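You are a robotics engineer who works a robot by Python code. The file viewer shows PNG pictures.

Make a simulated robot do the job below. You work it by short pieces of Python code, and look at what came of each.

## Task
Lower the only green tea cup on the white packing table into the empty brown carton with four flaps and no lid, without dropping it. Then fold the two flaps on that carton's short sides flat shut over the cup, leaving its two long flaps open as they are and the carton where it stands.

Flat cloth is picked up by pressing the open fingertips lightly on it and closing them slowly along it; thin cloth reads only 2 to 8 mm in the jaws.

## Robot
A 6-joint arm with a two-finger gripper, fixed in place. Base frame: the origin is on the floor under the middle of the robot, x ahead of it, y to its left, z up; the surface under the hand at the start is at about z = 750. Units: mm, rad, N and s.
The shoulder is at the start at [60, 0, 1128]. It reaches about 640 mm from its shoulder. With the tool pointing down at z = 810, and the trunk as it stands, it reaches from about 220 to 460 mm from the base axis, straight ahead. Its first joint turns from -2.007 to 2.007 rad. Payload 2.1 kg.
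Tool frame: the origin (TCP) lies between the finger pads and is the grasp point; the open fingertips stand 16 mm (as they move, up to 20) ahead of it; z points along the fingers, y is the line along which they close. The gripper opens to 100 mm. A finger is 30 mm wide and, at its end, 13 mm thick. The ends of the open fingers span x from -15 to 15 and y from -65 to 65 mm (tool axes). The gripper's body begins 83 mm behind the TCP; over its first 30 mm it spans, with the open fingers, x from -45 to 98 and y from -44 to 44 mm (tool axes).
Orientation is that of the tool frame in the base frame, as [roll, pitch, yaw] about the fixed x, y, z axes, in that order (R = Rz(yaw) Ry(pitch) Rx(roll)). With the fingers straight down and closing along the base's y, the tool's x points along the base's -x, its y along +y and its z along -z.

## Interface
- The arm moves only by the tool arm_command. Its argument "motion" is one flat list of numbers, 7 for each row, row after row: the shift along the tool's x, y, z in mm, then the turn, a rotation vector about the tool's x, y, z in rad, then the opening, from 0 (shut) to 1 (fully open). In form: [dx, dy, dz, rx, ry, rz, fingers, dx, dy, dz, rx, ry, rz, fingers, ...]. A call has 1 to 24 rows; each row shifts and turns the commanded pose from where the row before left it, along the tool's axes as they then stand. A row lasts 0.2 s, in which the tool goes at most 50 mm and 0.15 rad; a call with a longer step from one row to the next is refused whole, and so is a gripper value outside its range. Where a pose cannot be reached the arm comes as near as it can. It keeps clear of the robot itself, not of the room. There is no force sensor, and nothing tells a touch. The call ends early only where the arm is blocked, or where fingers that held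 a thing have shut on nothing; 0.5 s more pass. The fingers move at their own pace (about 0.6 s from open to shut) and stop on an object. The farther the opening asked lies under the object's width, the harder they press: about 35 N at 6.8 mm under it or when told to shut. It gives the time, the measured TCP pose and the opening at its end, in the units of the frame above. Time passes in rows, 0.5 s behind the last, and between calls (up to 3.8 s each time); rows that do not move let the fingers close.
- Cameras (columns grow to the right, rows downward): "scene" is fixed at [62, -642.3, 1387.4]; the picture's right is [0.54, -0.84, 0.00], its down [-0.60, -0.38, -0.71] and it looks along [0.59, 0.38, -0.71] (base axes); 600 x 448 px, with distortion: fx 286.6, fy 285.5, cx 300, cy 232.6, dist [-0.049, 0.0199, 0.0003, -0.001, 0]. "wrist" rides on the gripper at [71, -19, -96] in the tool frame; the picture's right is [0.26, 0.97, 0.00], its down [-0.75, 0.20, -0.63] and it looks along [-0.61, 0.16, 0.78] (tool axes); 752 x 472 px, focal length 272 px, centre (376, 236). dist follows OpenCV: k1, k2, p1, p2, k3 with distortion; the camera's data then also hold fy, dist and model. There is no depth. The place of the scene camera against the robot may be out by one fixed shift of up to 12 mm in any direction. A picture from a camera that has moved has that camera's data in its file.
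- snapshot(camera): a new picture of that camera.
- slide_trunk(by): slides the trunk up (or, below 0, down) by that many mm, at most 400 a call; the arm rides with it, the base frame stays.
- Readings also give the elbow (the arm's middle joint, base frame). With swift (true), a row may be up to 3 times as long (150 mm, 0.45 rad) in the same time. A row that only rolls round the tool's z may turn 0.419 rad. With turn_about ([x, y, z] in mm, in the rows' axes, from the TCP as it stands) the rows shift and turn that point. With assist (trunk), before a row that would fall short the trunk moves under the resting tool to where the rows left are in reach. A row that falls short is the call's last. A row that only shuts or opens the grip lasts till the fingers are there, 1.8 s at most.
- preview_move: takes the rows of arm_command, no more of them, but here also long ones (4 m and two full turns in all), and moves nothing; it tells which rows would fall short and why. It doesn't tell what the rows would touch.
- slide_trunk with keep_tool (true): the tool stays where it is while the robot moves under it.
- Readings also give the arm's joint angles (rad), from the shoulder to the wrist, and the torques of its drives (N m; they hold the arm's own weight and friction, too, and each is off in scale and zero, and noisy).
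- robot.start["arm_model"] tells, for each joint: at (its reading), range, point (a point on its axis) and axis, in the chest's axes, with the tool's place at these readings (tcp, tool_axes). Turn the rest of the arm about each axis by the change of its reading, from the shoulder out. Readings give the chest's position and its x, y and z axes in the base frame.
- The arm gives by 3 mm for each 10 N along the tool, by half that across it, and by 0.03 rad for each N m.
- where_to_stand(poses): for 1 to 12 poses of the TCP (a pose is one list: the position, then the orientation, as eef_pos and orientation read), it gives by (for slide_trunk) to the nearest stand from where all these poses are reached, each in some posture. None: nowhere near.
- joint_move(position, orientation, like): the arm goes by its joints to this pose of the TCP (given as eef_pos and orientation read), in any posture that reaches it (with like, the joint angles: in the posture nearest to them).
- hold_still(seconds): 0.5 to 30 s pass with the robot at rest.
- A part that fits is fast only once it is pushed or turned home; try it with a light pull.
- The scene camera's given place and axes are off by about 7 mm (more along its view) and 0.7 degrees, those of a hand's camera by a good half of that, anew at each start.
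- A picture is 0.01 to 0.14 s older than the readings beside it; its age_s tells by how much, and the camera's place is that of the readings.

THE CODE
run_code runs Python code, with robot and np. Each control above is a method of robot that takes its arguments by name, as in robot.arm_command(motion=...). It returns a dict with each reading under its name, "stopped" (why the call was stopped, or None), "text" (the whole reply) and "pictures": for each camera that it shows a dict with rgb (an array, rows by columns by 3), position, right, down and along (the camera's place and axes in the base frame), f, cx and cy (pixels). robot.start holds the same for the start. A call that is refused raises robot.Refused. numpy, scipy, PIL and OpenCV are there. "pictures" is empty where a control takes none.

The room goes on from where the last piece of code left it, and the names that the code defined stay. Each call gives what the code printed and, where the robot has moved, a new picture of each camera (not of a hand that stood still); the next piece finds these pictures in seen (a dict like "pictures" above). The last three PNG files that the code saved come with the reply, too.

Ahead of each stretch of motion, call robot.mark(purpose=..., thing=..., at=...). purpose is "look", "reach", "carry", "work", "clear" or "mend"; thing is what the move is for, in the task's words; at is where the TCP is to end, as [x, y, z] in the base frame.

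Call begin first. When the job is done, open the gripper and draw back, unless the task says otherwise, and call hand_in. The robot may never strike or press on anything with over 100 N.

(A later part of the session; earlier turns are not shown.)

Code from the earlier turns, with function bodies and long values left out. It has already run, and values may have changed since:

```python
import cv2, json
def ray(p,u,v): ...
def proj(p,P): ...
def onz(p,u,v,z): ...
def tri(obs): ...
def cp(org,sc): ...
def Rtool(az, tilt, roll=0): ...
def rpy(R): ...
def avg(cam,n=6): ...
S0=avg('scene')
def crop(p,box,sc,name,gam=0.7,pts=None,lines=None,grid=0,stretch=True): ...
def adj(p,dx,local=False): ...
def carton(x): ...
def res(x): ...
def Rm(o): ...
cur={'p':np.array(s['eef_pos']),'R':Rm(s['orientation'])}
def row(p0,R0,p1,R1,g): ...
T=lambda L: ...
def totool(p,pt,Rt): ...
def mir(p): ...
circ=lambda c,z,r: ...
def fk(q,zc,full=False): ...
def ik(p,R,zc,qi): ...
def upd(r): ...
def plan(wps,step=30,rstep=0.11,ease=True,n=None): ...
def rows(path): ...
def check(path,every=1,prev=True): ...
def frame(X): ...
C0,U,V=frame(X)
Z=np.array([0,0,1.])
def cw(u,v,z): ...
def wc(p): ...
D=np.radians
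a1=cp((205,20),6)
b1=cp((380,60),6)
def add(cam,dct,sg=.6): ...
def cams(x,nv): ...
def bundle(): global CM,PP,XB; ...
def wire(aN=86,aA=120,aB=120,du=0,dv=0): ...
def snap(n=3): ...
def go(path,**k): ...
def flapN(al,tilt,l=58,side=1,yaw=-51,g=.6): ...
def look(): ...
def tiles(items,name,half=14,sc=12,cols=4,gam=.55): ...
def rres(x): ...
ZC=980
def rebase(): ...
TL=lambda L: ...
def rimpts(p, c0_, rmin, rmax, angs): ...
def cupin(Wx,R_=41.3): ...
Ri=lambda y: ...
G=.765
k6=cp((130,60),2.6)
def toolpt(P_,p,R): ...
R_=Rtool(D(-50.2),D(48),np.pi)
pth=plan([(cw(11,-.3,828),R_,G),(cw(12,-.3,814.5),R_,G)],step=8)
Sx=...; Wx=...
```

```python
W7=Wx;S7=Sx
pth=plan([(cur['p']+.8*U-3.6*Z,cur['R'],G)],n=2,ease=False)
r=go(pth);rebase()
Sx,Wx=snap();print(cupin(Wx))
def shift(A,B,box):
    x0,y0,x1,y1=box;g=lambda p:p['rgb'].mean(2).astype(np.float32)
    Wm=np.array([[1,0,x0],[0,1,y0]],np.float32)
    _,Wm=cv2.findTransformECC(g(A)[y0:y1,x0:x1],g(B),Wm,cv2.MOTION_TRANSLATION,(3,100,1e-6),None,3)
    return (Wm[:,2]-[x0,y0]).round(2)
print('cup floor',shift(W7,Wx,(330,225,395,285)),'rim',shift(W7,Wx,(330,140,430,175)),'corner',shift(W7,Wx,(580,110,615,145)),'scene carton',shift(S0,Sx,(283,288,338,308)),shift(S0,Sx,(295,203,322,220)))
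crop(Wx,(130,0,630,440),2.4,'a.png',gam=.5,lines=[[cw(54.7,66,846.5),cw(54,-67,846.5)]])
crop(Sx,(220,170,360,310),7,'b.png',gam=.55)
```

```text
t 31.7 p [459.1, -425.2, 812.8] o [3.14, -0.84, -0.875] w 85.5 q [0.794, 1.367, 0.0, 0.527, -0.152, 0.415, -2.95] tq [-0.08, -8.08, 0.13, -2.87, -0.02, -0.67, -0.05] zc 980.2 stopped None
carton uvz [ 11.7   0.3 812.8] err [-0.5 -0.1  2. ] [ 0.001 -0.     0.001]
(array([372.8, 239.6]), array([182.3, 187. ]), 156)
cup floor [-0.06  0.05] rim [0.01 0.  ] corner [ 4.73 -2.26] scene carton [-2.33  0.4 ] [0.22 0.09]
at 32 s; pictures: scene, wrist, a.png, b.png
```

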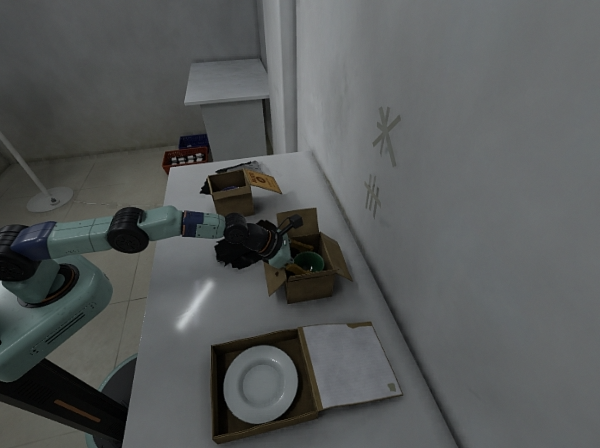

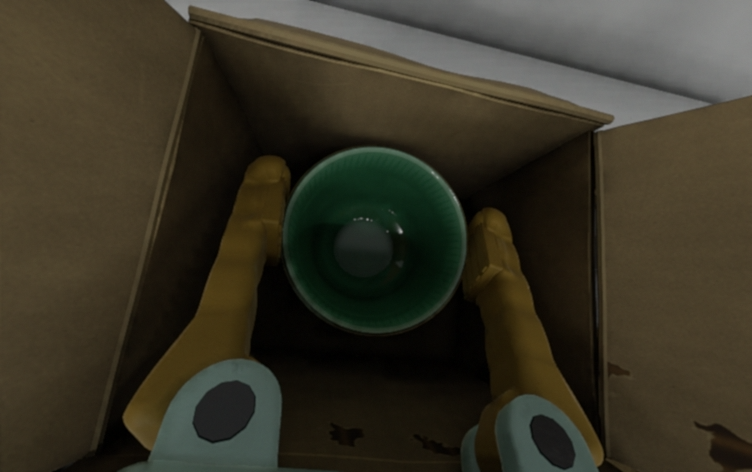

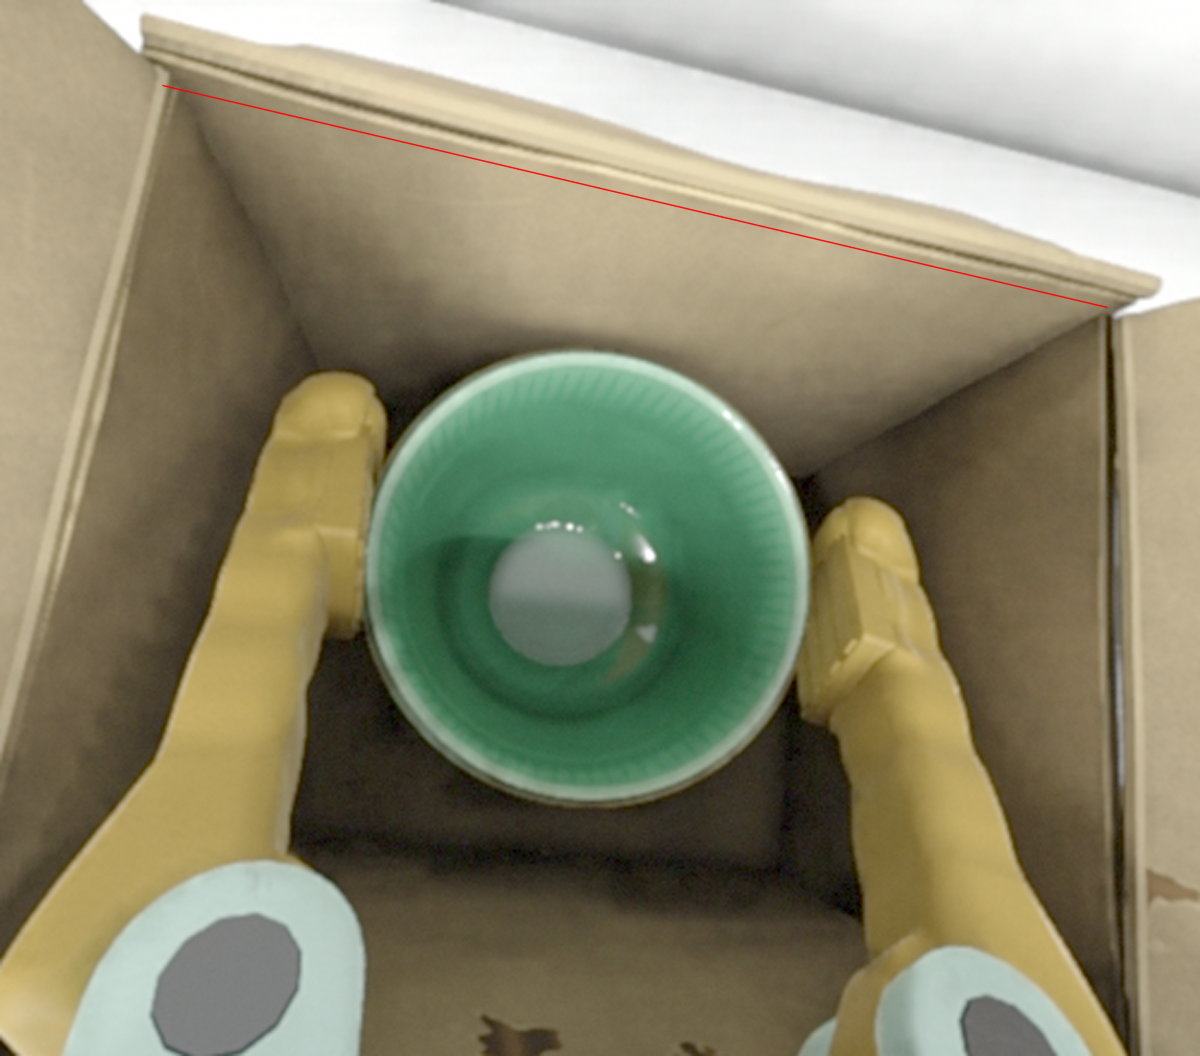

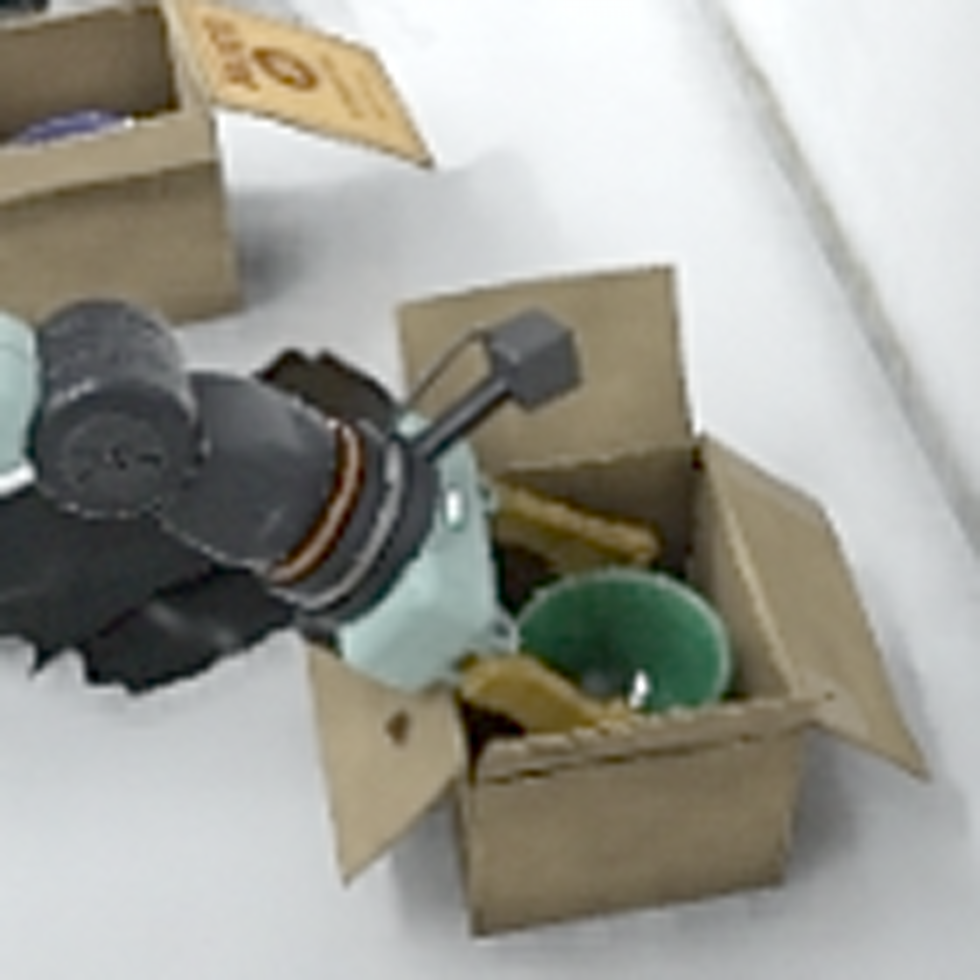

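```python
W8=Wx;P8=cur['mp'].copy()
robot.mark(purpose="clear",thing="green tea cup in the carton",at=[float(v) for v in cw(-20,0,885)])
cur['p'],cur['R']=np.array(pth[-1][0]),pth[-1][1]
p0_,R0_=cur['p'].copy(),cur['R'].copy()
cur['g']=.93
up=plan([(cw(4,0,835),R0_,.93),(cw(-20,0,885),Rtool(D(-51),D(47),np.pi),.93)],step=18)
pth=[(p0_,R0_,.89),(p0_,R0_,.93)]+up
print(robot.preview_move(motion=rows(pth))['text'])
r=go(pth);rebase()
Sx,Wx=snap();W9=Wx;S9=Sx
cc=P8+R0_@np.array([-3.3,0,1.5]);print(wc(cc))
crop(Wx,(130,0,630,440),2.4,'a.png',gam=.5,lines=[circ(cc,cc[2],41.5)]+wire(232))
crop(Sx,(220,170,360,310),7,'b.png',gam=.55,lines=wire(232))
```

```text
every row is in reach
t 34.3 p [436.5, -401.8, 884.8] o [-3.139, -0.826, -0.892] w 93.3 q [0.789, 0.934, 0.0, 1.04, -0.216, 0.353, -2.868] tq [-0.69, -8.24, 0.2, -3.59, 0.04, -0.8, -0.03] zc 980.1 stopped None
carton uvz [-20.8   0.4 884.8] err [-0.8  0.4 -0.2] [0.001 0.006 0.001]
[ 10.604   0.344 809.341]
at 34 s; pictures: scene, wrist, a.png, b.png
```

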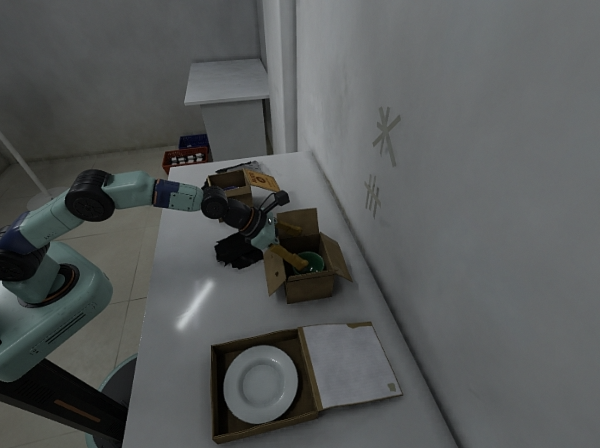

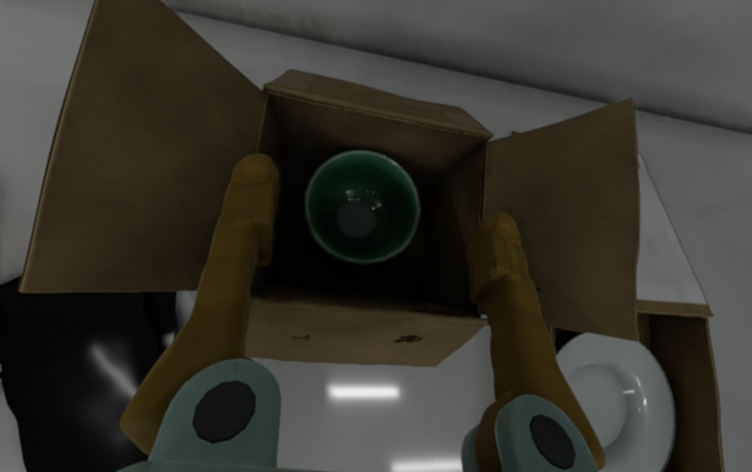

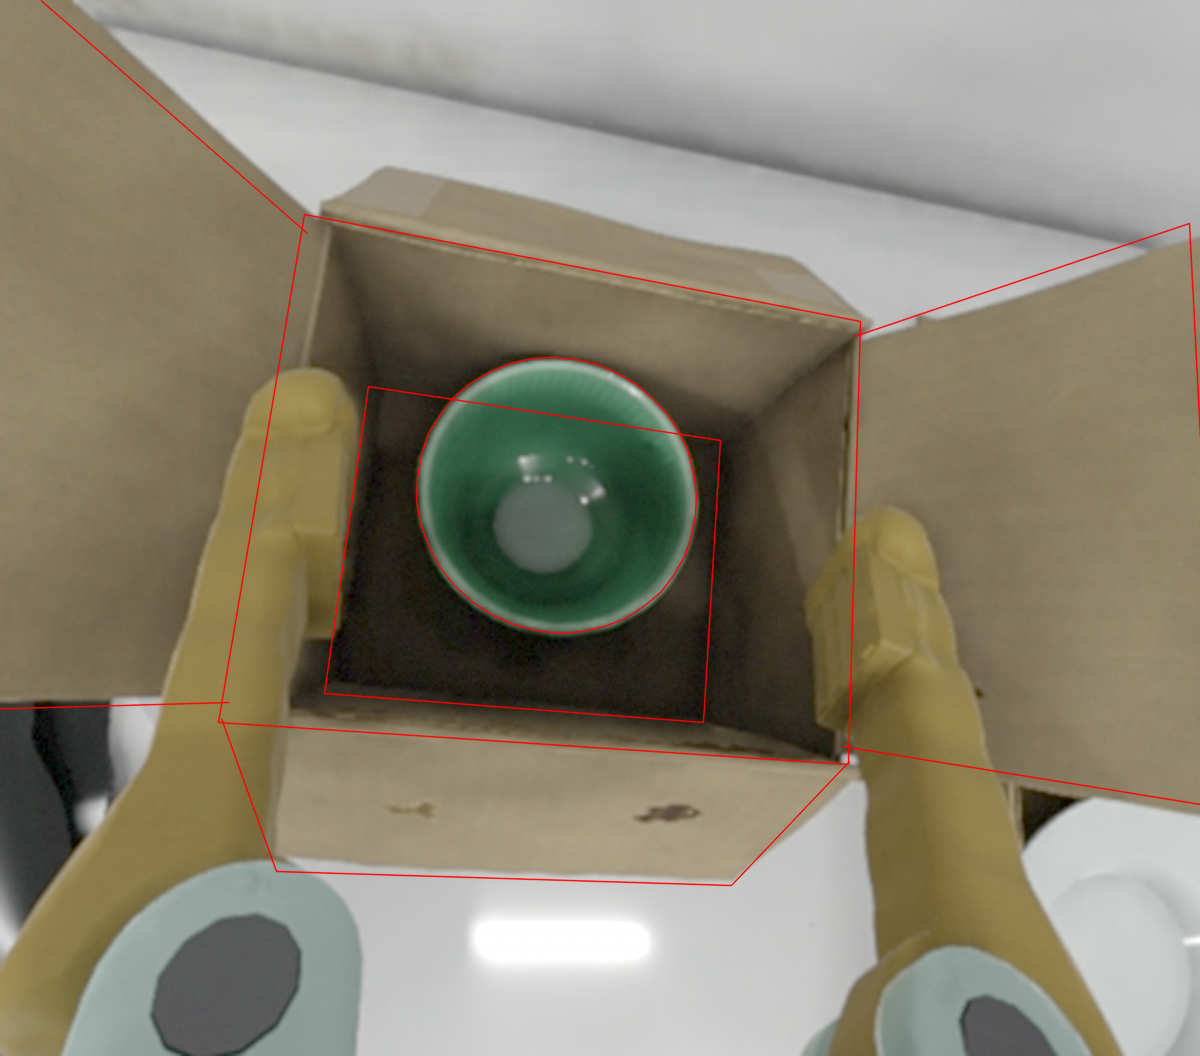

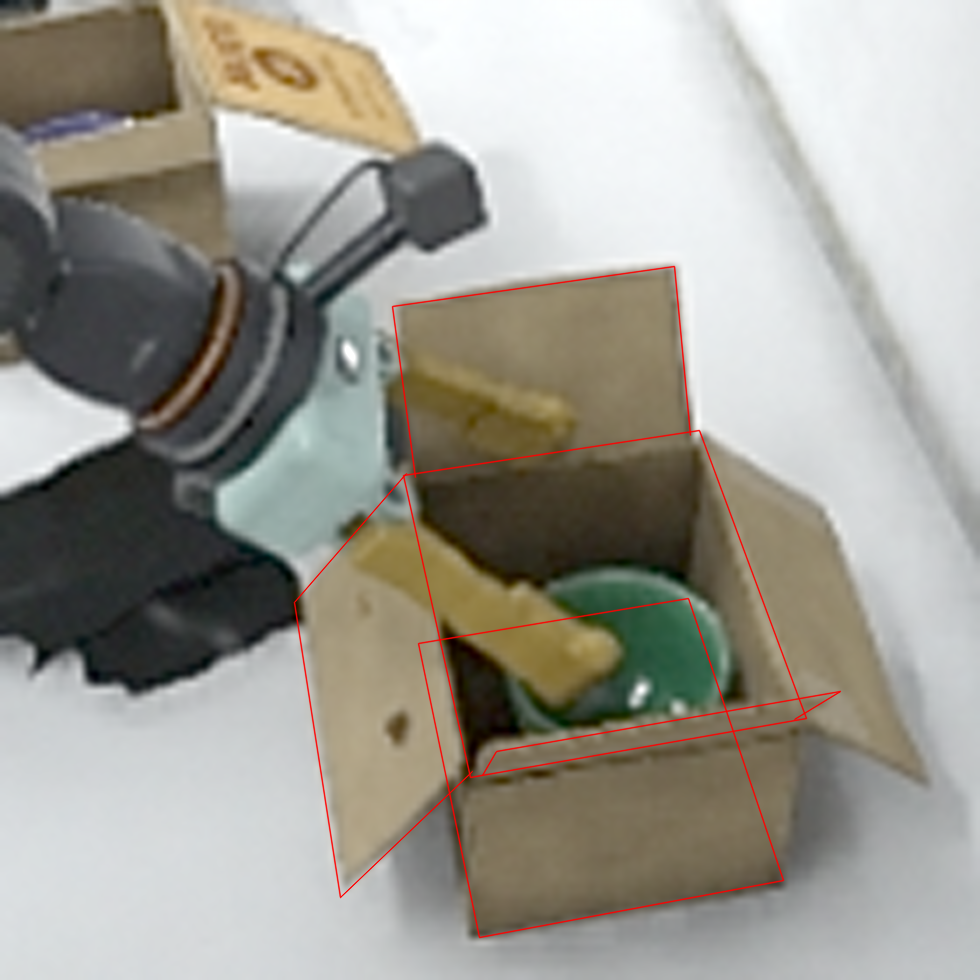

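```python
k9=cp((130,0),2.4);s9=cp((220,170),7)
e1=tri([(W9,k9(733,879)),(S9,s9(345,884))]);print('near flap corner',wc(e1[0]),e1[1])
Rs=lambda y,t:Rtool(D(y),D(t),-np.pi/2)
BALLS=[np.array([sx*9,sy*6.5,11.5]) for sx in(-1,1) for sy in(-1,1)]
def flapS(sg,al,l,R,u=-33,gap=0):
    a_=D(al);Win=-sg*V;dvec=Win*np.cos(a_)+Z*np.sin(a_);n=-Win*np.sin(a_)+Z*np.cos(a_)
    offs=[R@b_ for b_ in BALLS];mid=R@np.array([0,6.5,11.5])
    p=cw(0,sg*68.5,847.5)+l*dvec-mid
    p=p+n*(8.5+gap-min((o_-mid)@n for o_ in offs))
    p=p+U*(u-wc(p)[0])
    return p,R,0.
preA=[(cw(-30,-35,925),Rtool(D(-51),D(44),D(225)),.35),(cw(-38,-92,940),Rs(-53,43),0.),(cw(-39,-126,928),Rs(-55,43),0.),(cw(-38,-128,899),Rs(-55,43),0.)]
pth=plan(preA,step=22,rstep=.13);check(pth)
arcA=[flapS(-1,al,l_,Rs(y,t),u_) for al,l_,y,t,u_ in[(110,50,-54,42,-37),(90,48,-52,41,-35),(70,46,-51,40,-33),(50,43,-50,39,-31),(30,41,-49,39,-29),(15,40,-49,39,-28),(4,40,-49,39,-28)]]
for w_ in arcA: print(wc(w_[0]).round(1),np.linalg.norm(w_[0]-220*w_[1][:,2]-[60,0,ZC]).round(1))
print(wc(flapS(-1,120,52,Rs(-55,43))[0]))
```

```text
near flap corner [-101.306  -66.442  793.   ] [0.6, 0.6]
0 [ 435. -402.  888.] [ 0.79  0.92  1.05 -0.21  0.36 -2.83] 0.0 wd 393.6
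1 [ 432. -404.  894.] [ 0.8   0.91  1.04 -0.18  0.39 -2.77] 0.0 wd 394.5
2 [ 427. -406.  901.] [ 0.81  0.9   1.02 -0.15  0.42 -2.69] 0.0 wd 396.1
3 [ 423. -409.  908.] [ 0.82  0.89  1.   -0.12  0.46 -2.61] 0.0 wd 397.8
4 [ 418. -412.  914.] [ 0.84  0.88  0.97 -0.08  0.5  -2.53] 0.0 wd 399.7
5 [ 412. -415.  920.] [ 0.86  0.88  0.94 -0.05  0.54 -2.45] 0.0 wd 401.5
6 [ 407. -419.  924.] [ 0.87  0.88  0.92 -0.02  0.58 -2.37] 0.0 wd 403.3
7 [ 401. -422.  927.] [ 0.89  0.87  0.91 -0.    0.6  -2.27] 0.0 wd 404.1
8 [ 395. -426.  931.] [ 0.91  0.87  0.9   0.01  0.61 -2.17] 0.0 wd 404.7
9 [ 389. -430.  934.] [ 0.92  0.87  0.88  0.02  0.63 -2.07] 0.0 wd 405.6
10 [ 383. -435.  936.] [ 0.94  0.87  0.86  0.03  0.65 -1.97] 0.0 wd 406.7
11 [ 376. -440.  938.] [ 0.96  0.87  0.84  0.05  0.67 -1.87] 0.0 wd 408.1
12 [ 367. -447.  940.] [ 0.99  0.88  0.81  0.07  0.69 -1.79] 0.0 wd 409.8
13 [ 358. -454.  940.] [ 1.02  0.9   0.77  0.09  0.72 -1.71] 0.0 wd 411.7
14 [ 341. -470.  935.] [ 1.06  0.94  0.72  0.12  0.73 -1.75] 0.0 wd 414.2
15 [ 333. -478.  924.] [ 1.09  0.97  0.72  0.13  0.71 -1.76] 0.0 wd 414.4
16 [ 333. -479.  908.] [ 1.09  0.98  0.78  0.15  0.64 -1.78] 0.0 wd 411.6
17 [ 333. -479.  899.] [ 1.09  0.99  0.81  0.15  0.6  -1.79] 0.0 wd 409.8
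18 every row is in reach
[ -37.  -102.6  901. ] 408.3
[-35.  -85.7 908.4] 412.1
[-33.  -68.5 909.5] 414.8
[-31.  -52.5 903.4] 416.6
[-29.  -39.4 892.3] 414.8
[-28.  -32.5 881.3] 413.1
[-28.  -29.1 872.4] 411.3
[ -33.    -110.73   895.722]
at 34 s; pictures: scene, wrist
```

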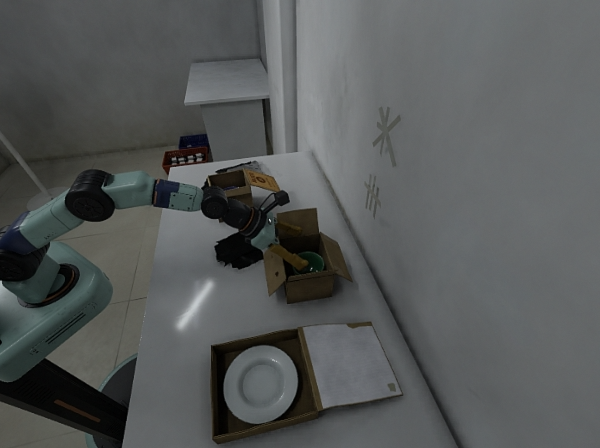

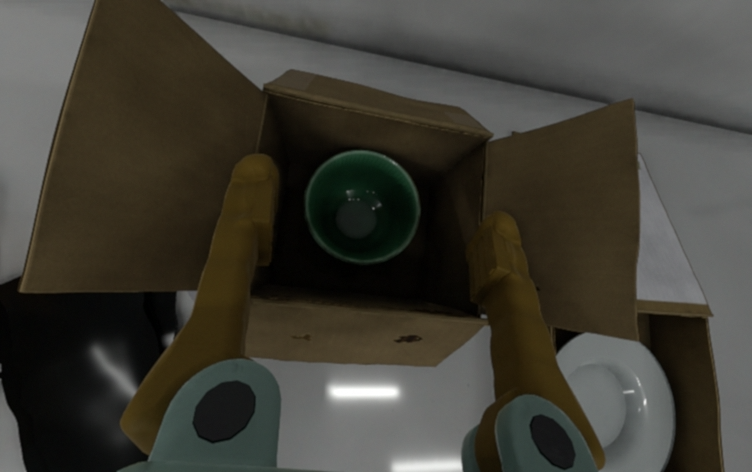

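```python
robot.mark(purpose="reach",thing="first short flap of the carton",at=[float(v) for v in preA[-1][0]])
r=go(pth);rebase()
Sx,Wx=snap()
crop(Wx,(0,0,752,472),1.7,'a.png',gam=.55,lines=wire(232),pts=TL(BALLS))
crop(Sx,(220,190,360,330),7,'b.png',gam=.55,pts=TL(BALLS))
```

```text
t 38.4 p [333.6, -476.5, 900.2] o [-2.398, 0.0, -2.531] w 0.1 q [1.084, 0.977, 0.0, 0.813, 0.145, 0.614, -1.78] tq [-0.21, -9.29, 0.16, -3.65, 0.21, -0.87, -0.04] zc 980.1 stopped None
carton uvz [ -39.  -125.5  900.2] err [-1.   2.5  1.2] [-0.007  0.     0.   ]
at 38 s; pictures: scene, wrist, a.png, b.png
```

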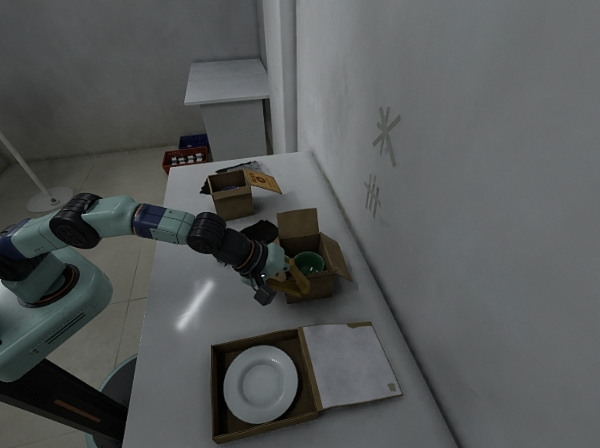

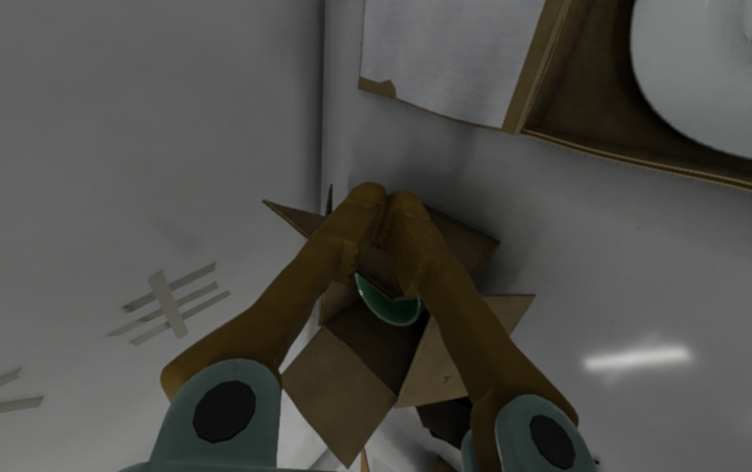

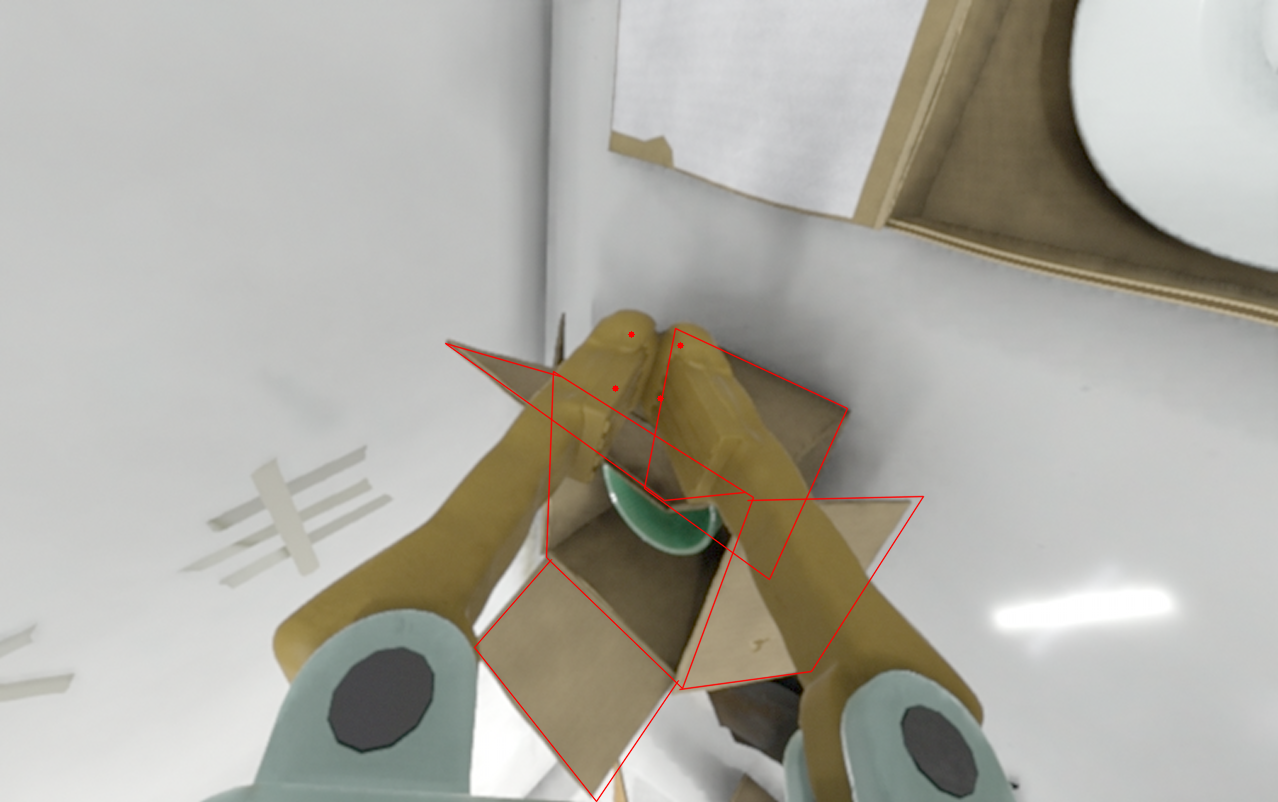

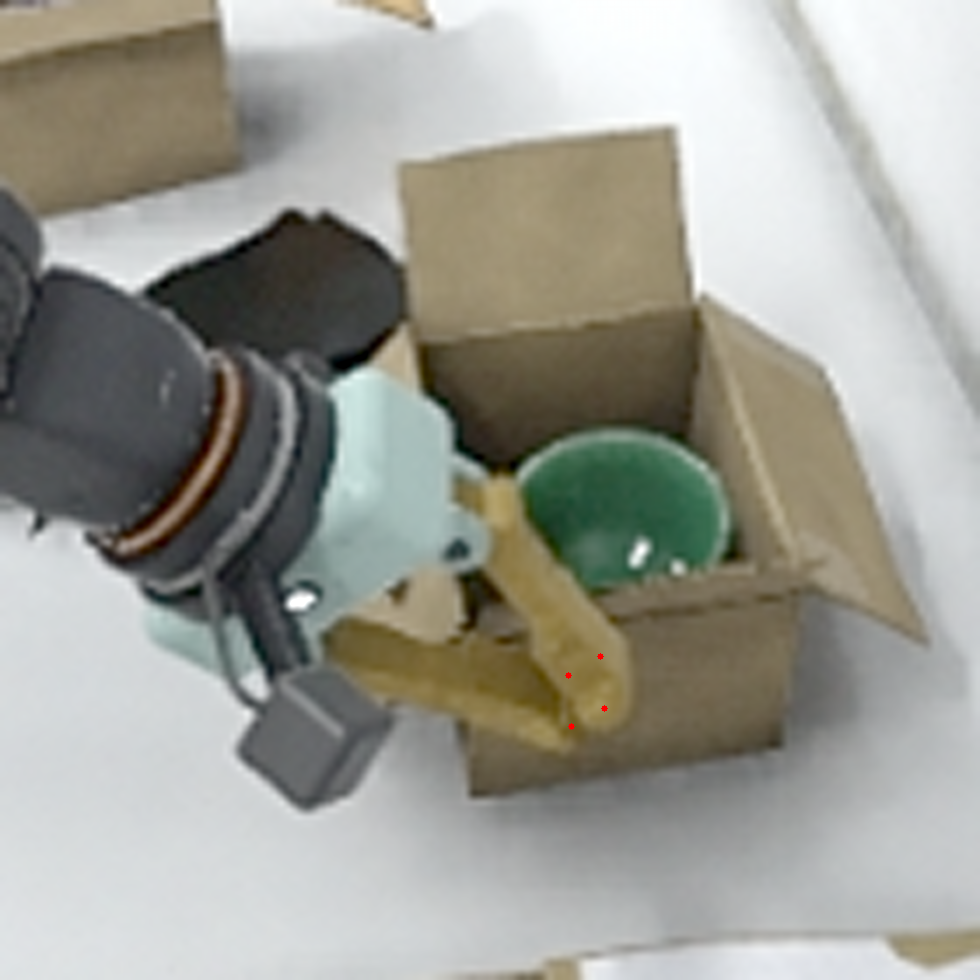

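```python
robot.mark(purpose="work",thing="fold the first short flap flat shut",at=[float(v) for v in arcA[-1][0]])
pth=plan([(cw(-38,-113,898),Rs(-55,43),0.)]+arcA,step=9,rstep=.06)
check(pth,4)
if 'every row' in robot.preview_move(motion=rows(pth))['text']:
    r=go(pth);rebase()
    Sx,Wx=snap()
    crop(Wx,(176,0,626,400),2.8,'a.png',gam=.55,lines=wire(232,0))
    crop(Sx,(240,190,360,320),8,'b.png',gam=.55,lines=wire(232,0))
```

```text
0 [ 336. -475.  899.] [ 1.08  0.97  0.83  0.14  0.6  -1.77] 0.0 wd 408.5
4 [ 361. -455.  907.] [ 1.01  0.97  0.79  0.1   0.67 -1.72] 0.0 wd 410.9
8 [ 388. -434.  906.] [ 0.94  1.01  0.68  0.06  0.77 -1.66] 0.0 wd 416.1
12 [ 408. -420.  881.] [ 0.89  1.04  0.75  0.03  0.68 -1.62] 0.0 wd 413.1
14 [ 410. -417.  872.] [ 0.88  1.04  0.78  0.02  0.64 -1.61] 0.0 wd 411.3
15 every row is in reach
t 41.6 p [409.8, -419.9, 871.9] o [-2.455, -0.002, -2.429] w 0.1 q [0.885, 1.056, 0.0, 0.756, 0.026, 0.648, -1.614] tq [-0.46, -8.97, 0.16, -3.12, 0.04, -0.83, 0.01] zc 980.1 stopped None
carton uvz [-26.5 -31.4 871.9] err [ 1.5 -2.3 -0.5] [0.006 0.003 0.001]
at 42 s; pictures: scene, wrist, a.png, b.png
```

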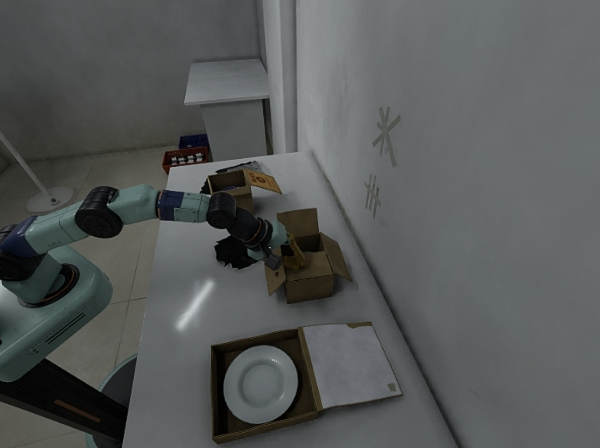

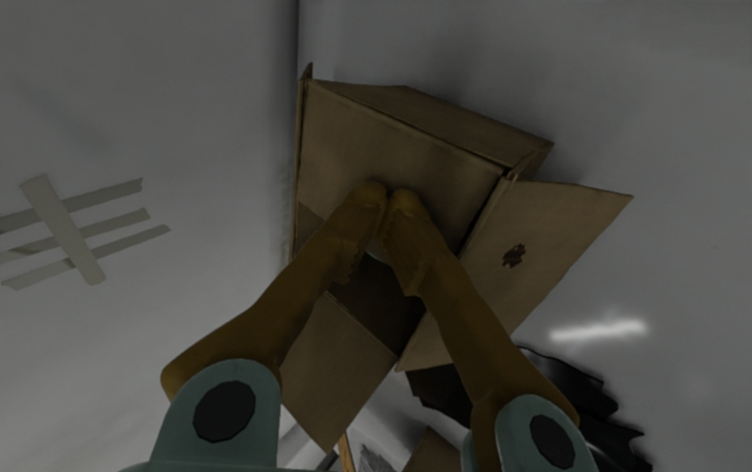

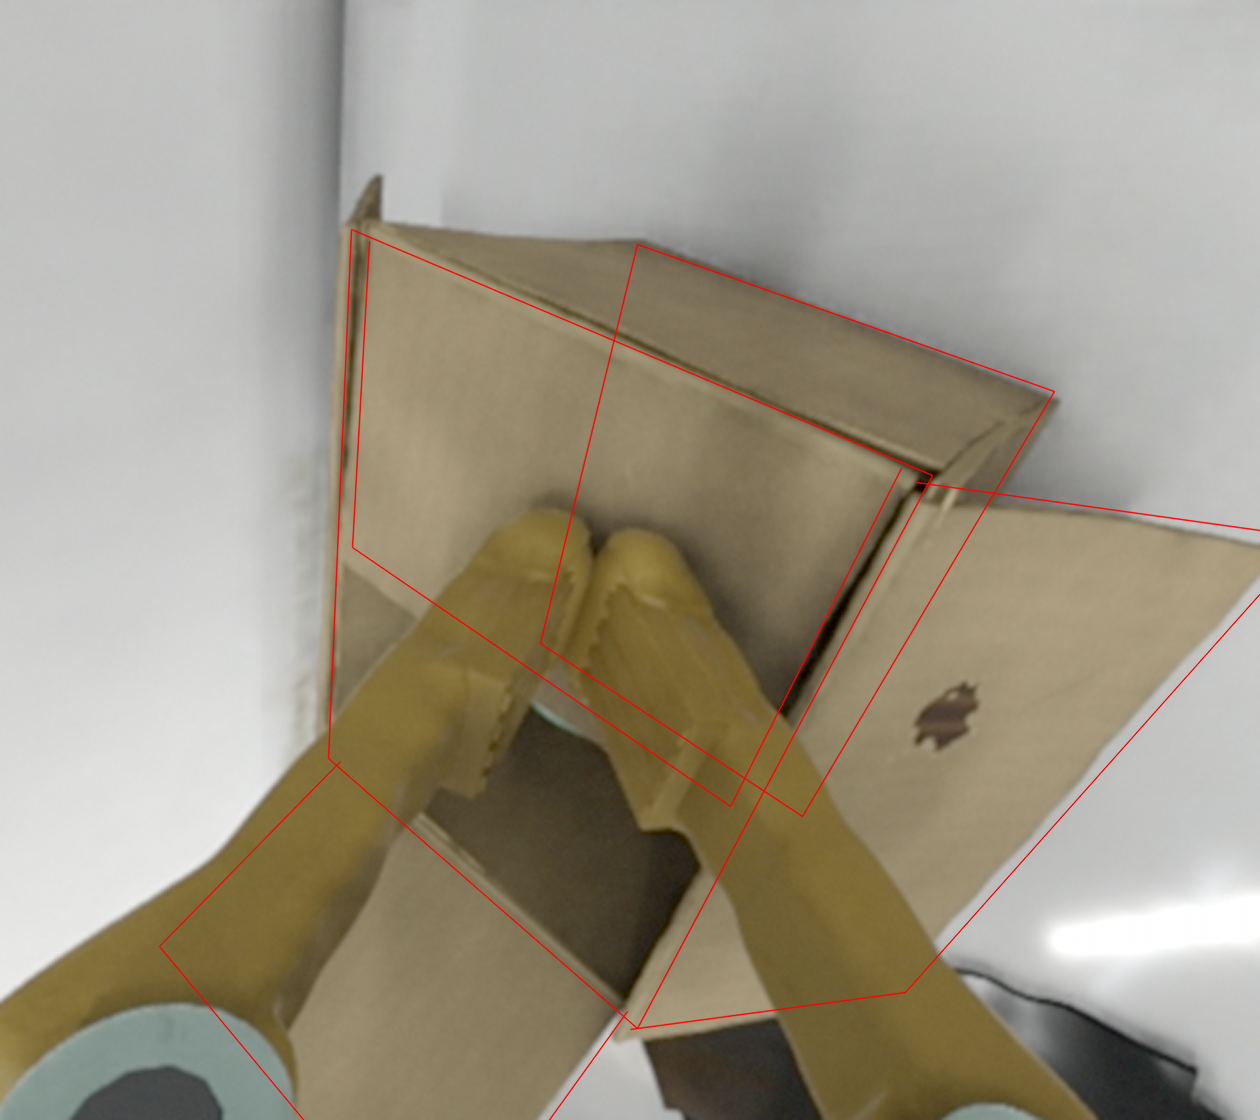

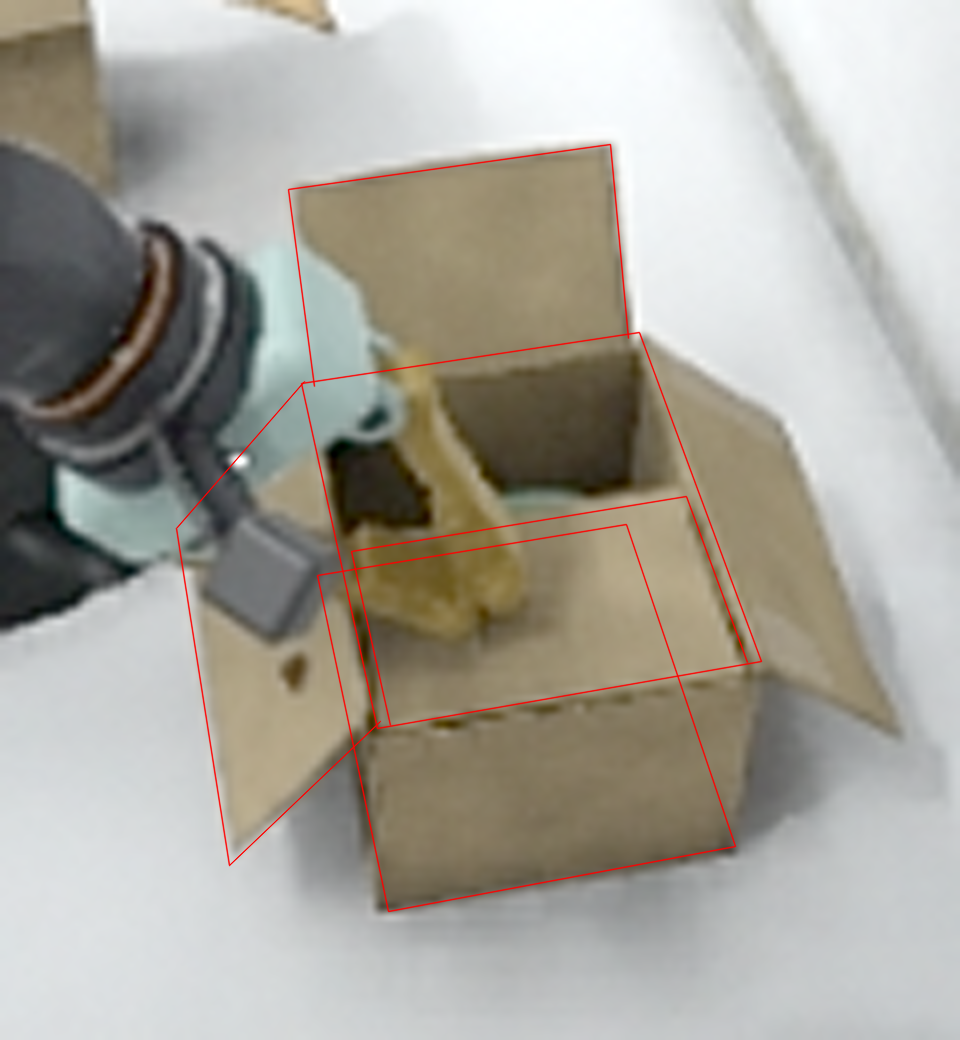

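```python
kk=cp((176,0),2.8);ss=cp((240,190),8)
for n,pw,ps in[('free',(345,562),(683,490)),('hinge far',(365,232),(745,662)),('hinge near',(903,485),(385,718))]:
    e1=tri([(Wx,kk(*pw)),(Sx,ss(*ps))]);print(n,wc(e1[0]),e1[1])
def onu(p,q,u):
    o_,d_=ray(p,*q);return wc(o_+d_*(u-wc(o_)[0])/(d_@U))
crop(Wx,(280,55,360,290),5,'a.png',gam=.6)
print(onu(Wx,kk(345,562),53),onu(Wx,kk(365,232),53))
```

```text
free [ 52.153  -0.861 849.   ] [0.8, 0.8]
hinge far [ 51.644 -70.667 849.4  ] [0.2, 0.2]
hinge near [-54.405 -67.554 848.8  ] [0.2, 0.2]
[ 53.      0.483 848.802] [ 53.    -70.504 848.131]
at 42 s; pictures: a.png
```

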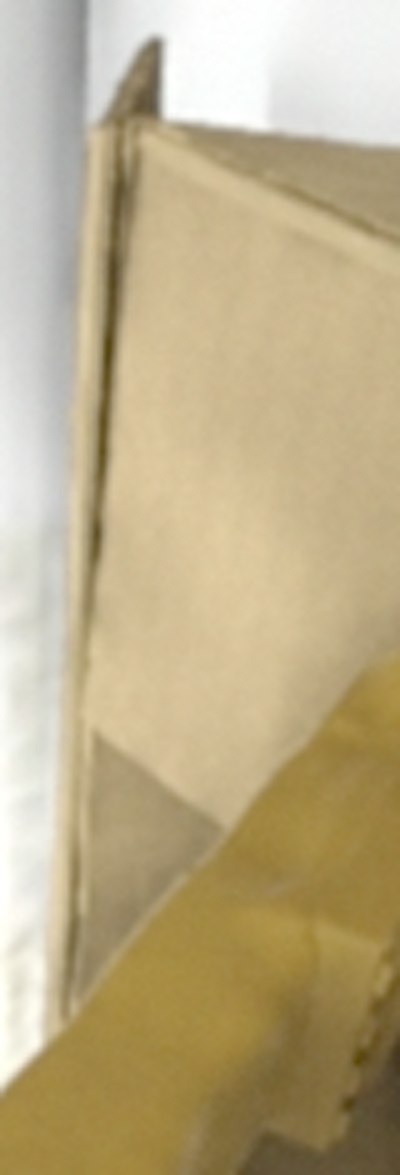

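```python
preB=[(cw(-32,-15,898),Rs(-47,41),0.),(cw(-37,50,935),Rs(-44,43),0.),(cw(-38,100,940),Rs(-41,43),0.),(cw(-39,127,927),Rs(-39,42.5),0.),(cw(-38,129,899),Rs(-39,42),0.)]
press=(cur['p']-1.2*Z,cur['R'],0.)
pth=[press]+plan(preB,step=22,rstep=.13);check(pth,3)
arcB=[flapS(1,al,l_,Rs(y,t),u_) for al,l_,y,t,u_ in[(110,50,-40,41.5,-37),(90,48,-41,41,-35),(70,46,-42,40,-33),(50,43,-43,39,-31),(30,41,-44,39,-29),(15,40,-44,39,-28),(4.5,40,-44,39,-28)]]
for w_ in arcB: print(wc(w_[0]).round(1),np.linalg.norm(w_[0]-220*w_[1][:,2]-[60,0,ZC]).round(1))
if 'every row' in robot.preview_move(motion=rows(pth))['text']:
    r=go([press])
    robot.mark(purpose="reach",thing="second short flap of the carton",at=[float(v) for v in preB[-1][0]])
    r=go(pth[1:]);rebase()
    Sx,Wx=snap()
    crop(Wx,(0,0,752,472),1.7,'a.png',gam=.55,pts=TL(BALLS)+[cw(53,102,904.5),cw(-53,102,904.5)])
    crop(Sx,(230,160,360,315),7,'b.png',gam=.55,pts=TL(BALLS))
```

```text
0 [ 410. -420.  871.] [ 0.88  1.05  0.78  0.02  0.63 -1.61] 0.0 wd 411.6
3 [ 423. -397.  906.] [ 0.84  0.9   0.92  0.03  0.6  -1.62] 0.0 wd 403.1
6 [ 461. -355.  935.] [ 0.71  0.84  0.92 -0.07  0.63 -1.47] 0.0 wd 403.1
9 [ 506. -309.  936.] [ 0.57  0.91  0.78 -0.13  0.72 -1.37] 0.0 wd 411.5
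12 [ 517. -300.  899.] [ 0.54  0.97  0.83 -0.16  0.62 -1.34] 0.0 wd 408.6
13 every row is in reach
[-37.  103.1 900.9] 406.2
[-35.   85.7 908.4] 408.7
[-33.   68.5 909.5] 412.1
[-31.   52.5 903.4] 414.5
[-29.   39.4 892.3] 413.2
[-28.   32.6 881.3] 411.8
[-28.   29.3 872.8] 410.2
t 42.1 p [407.8, -421.1, 870.7] o [-2.459, -0.002, -2.43] w 0.1 q [0.885, 1.058, 0.0, 0.757, 0.028, 0.642, -1.614] tq [-0.32, -8.84, 0.11, -3.11, 0.05, -0.85, 0.01] zc 980.1 stopped None
carton uvz [-27.  -33.7 870.7] err [-0.5 -2.3  0. ] [-0.004  0.001  0.001]
t 44.9 p [517.0, -298.7, 899.2] o [-2.411, -0.002, -2.248] w 0.1 q [0.541, 0.965, 0.0, 0.833, -0.159, 0.623, -1.34] tq [0.03, -9.3, 0.17, -3.17, 0.0, -0.87, -0.04] zc 980.1 stopped None
carton uvz [-38.6 130.  899.2] err [-0.6  1.   0.2] [-0.002 -0.001 -0.004]
at 45 s; pictures: scene, wrist, a.png, b.png
```

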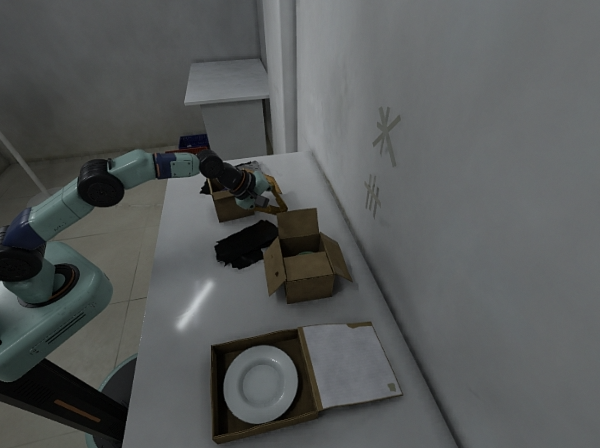

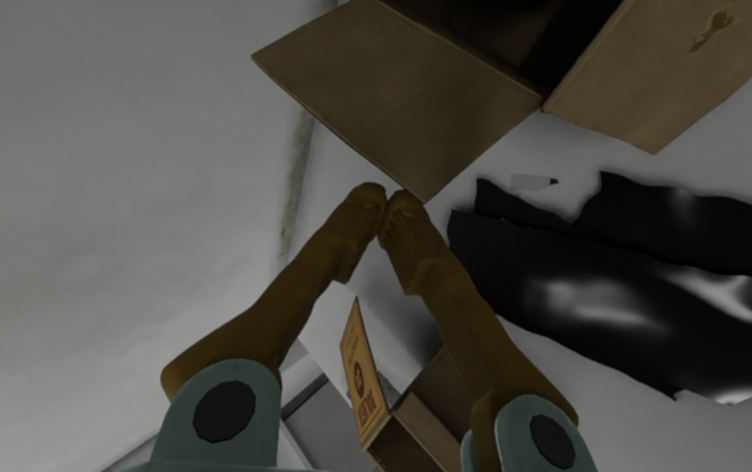

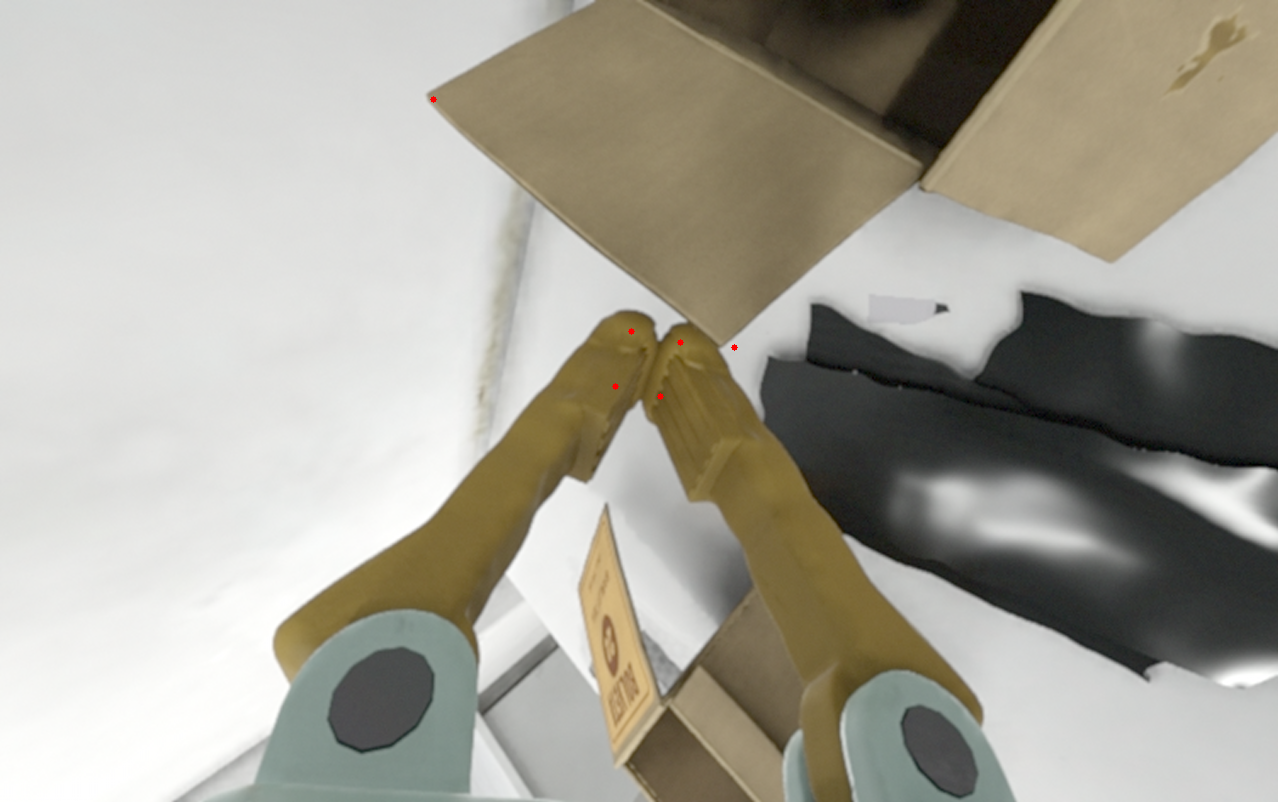

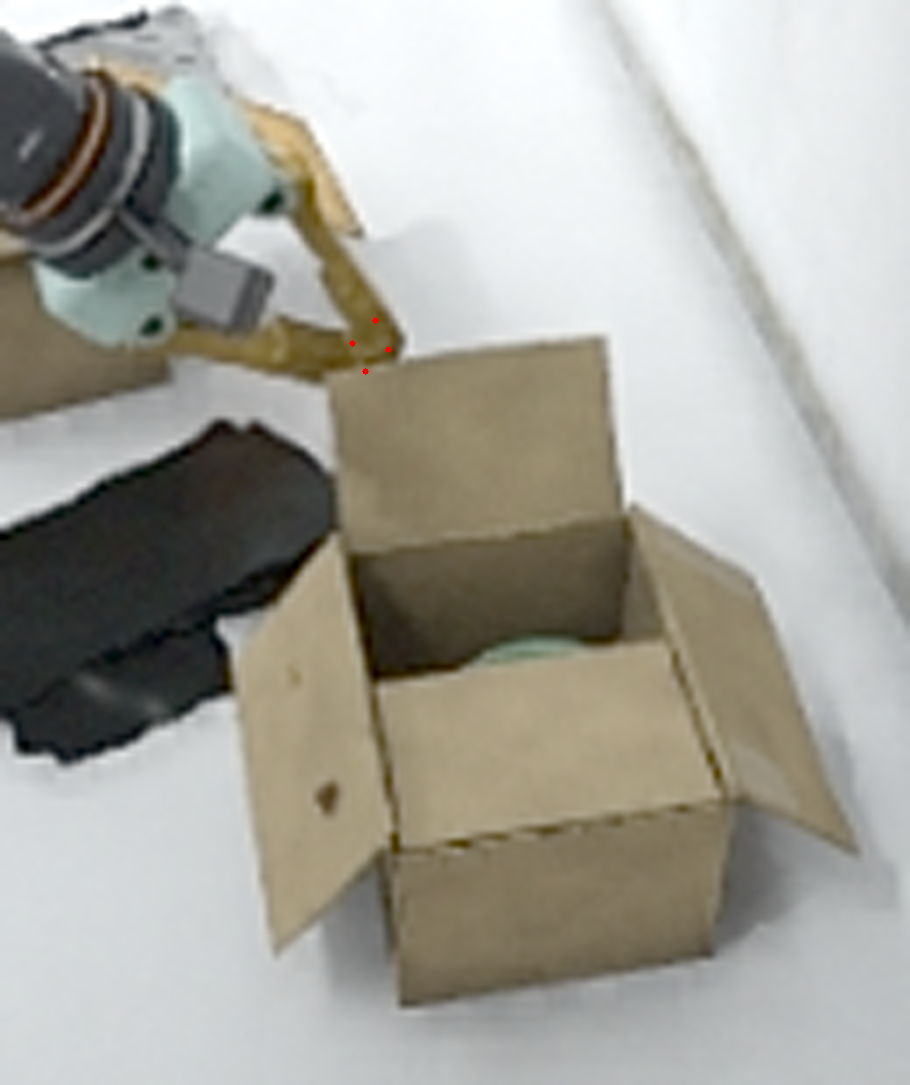

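```python
WB=Wx;SB=Sx
arcB[-1]=flapS(1,3,39,Rs(-44,39),-28)
robot.mark(purpose="work",thing="fold the second short flap flat shut",at=[float(v) for v in arcB[-1][0]])
pth=plan([(cw(-38,114,898),Rs(-39,42),0.)]+arcB,step=9,rstep=.06)
check(pth,5)
if 'every row' in robot.preview_move(motion=rows(pth))['text']:
    r=go(pth);rebase()
    Sx,Wx=snap()
    crop(Wx,(226,0,676,400),2.8,'a.png',gam=.55)
    crop(Sx,(240,190,360,320),8,'b.png',gam=.55)
```

```text
0 [ 515. -301.  899.] [ 0.55  0.96  0.85 -0.15  0.61 -1.35] 0.0 wd 407.8
5 [ 489. -330.  908.] [ 0.63  0.94  0.84 -0.09  0.65 -1.44] 0.0 wd 408.4
10 [ 464. -362.  901.] [ 0.72  1.    0.72 -0.03  0.74 -1.52] 0.0 wd 414.2
15 [ 453. -376.  872.] [ 0.76  1.03  0.81 -0.01  0.62 -1.56] 0.0 wd 410.1
16 every row is in reach
t 48.7 p [452.0, -377.4, 871.9] o [-2.46, 0.004, -2.339] w 0.1 q [0.768, 1.028, 0.0, 0.812, 0.007, 0.62, -1.574] tq [0.07, -8.68, 0.21, -3.51, 0.09, -0.71, -0.03] zc 980.1 stopped None
carton uvz [-27.5  28.5 871.9] err [ 0.5 -1.5  0.4] [ 0.001 -0.003  0.003]
at 49 s; pictures: scene, wrist, a.png, b.png
```

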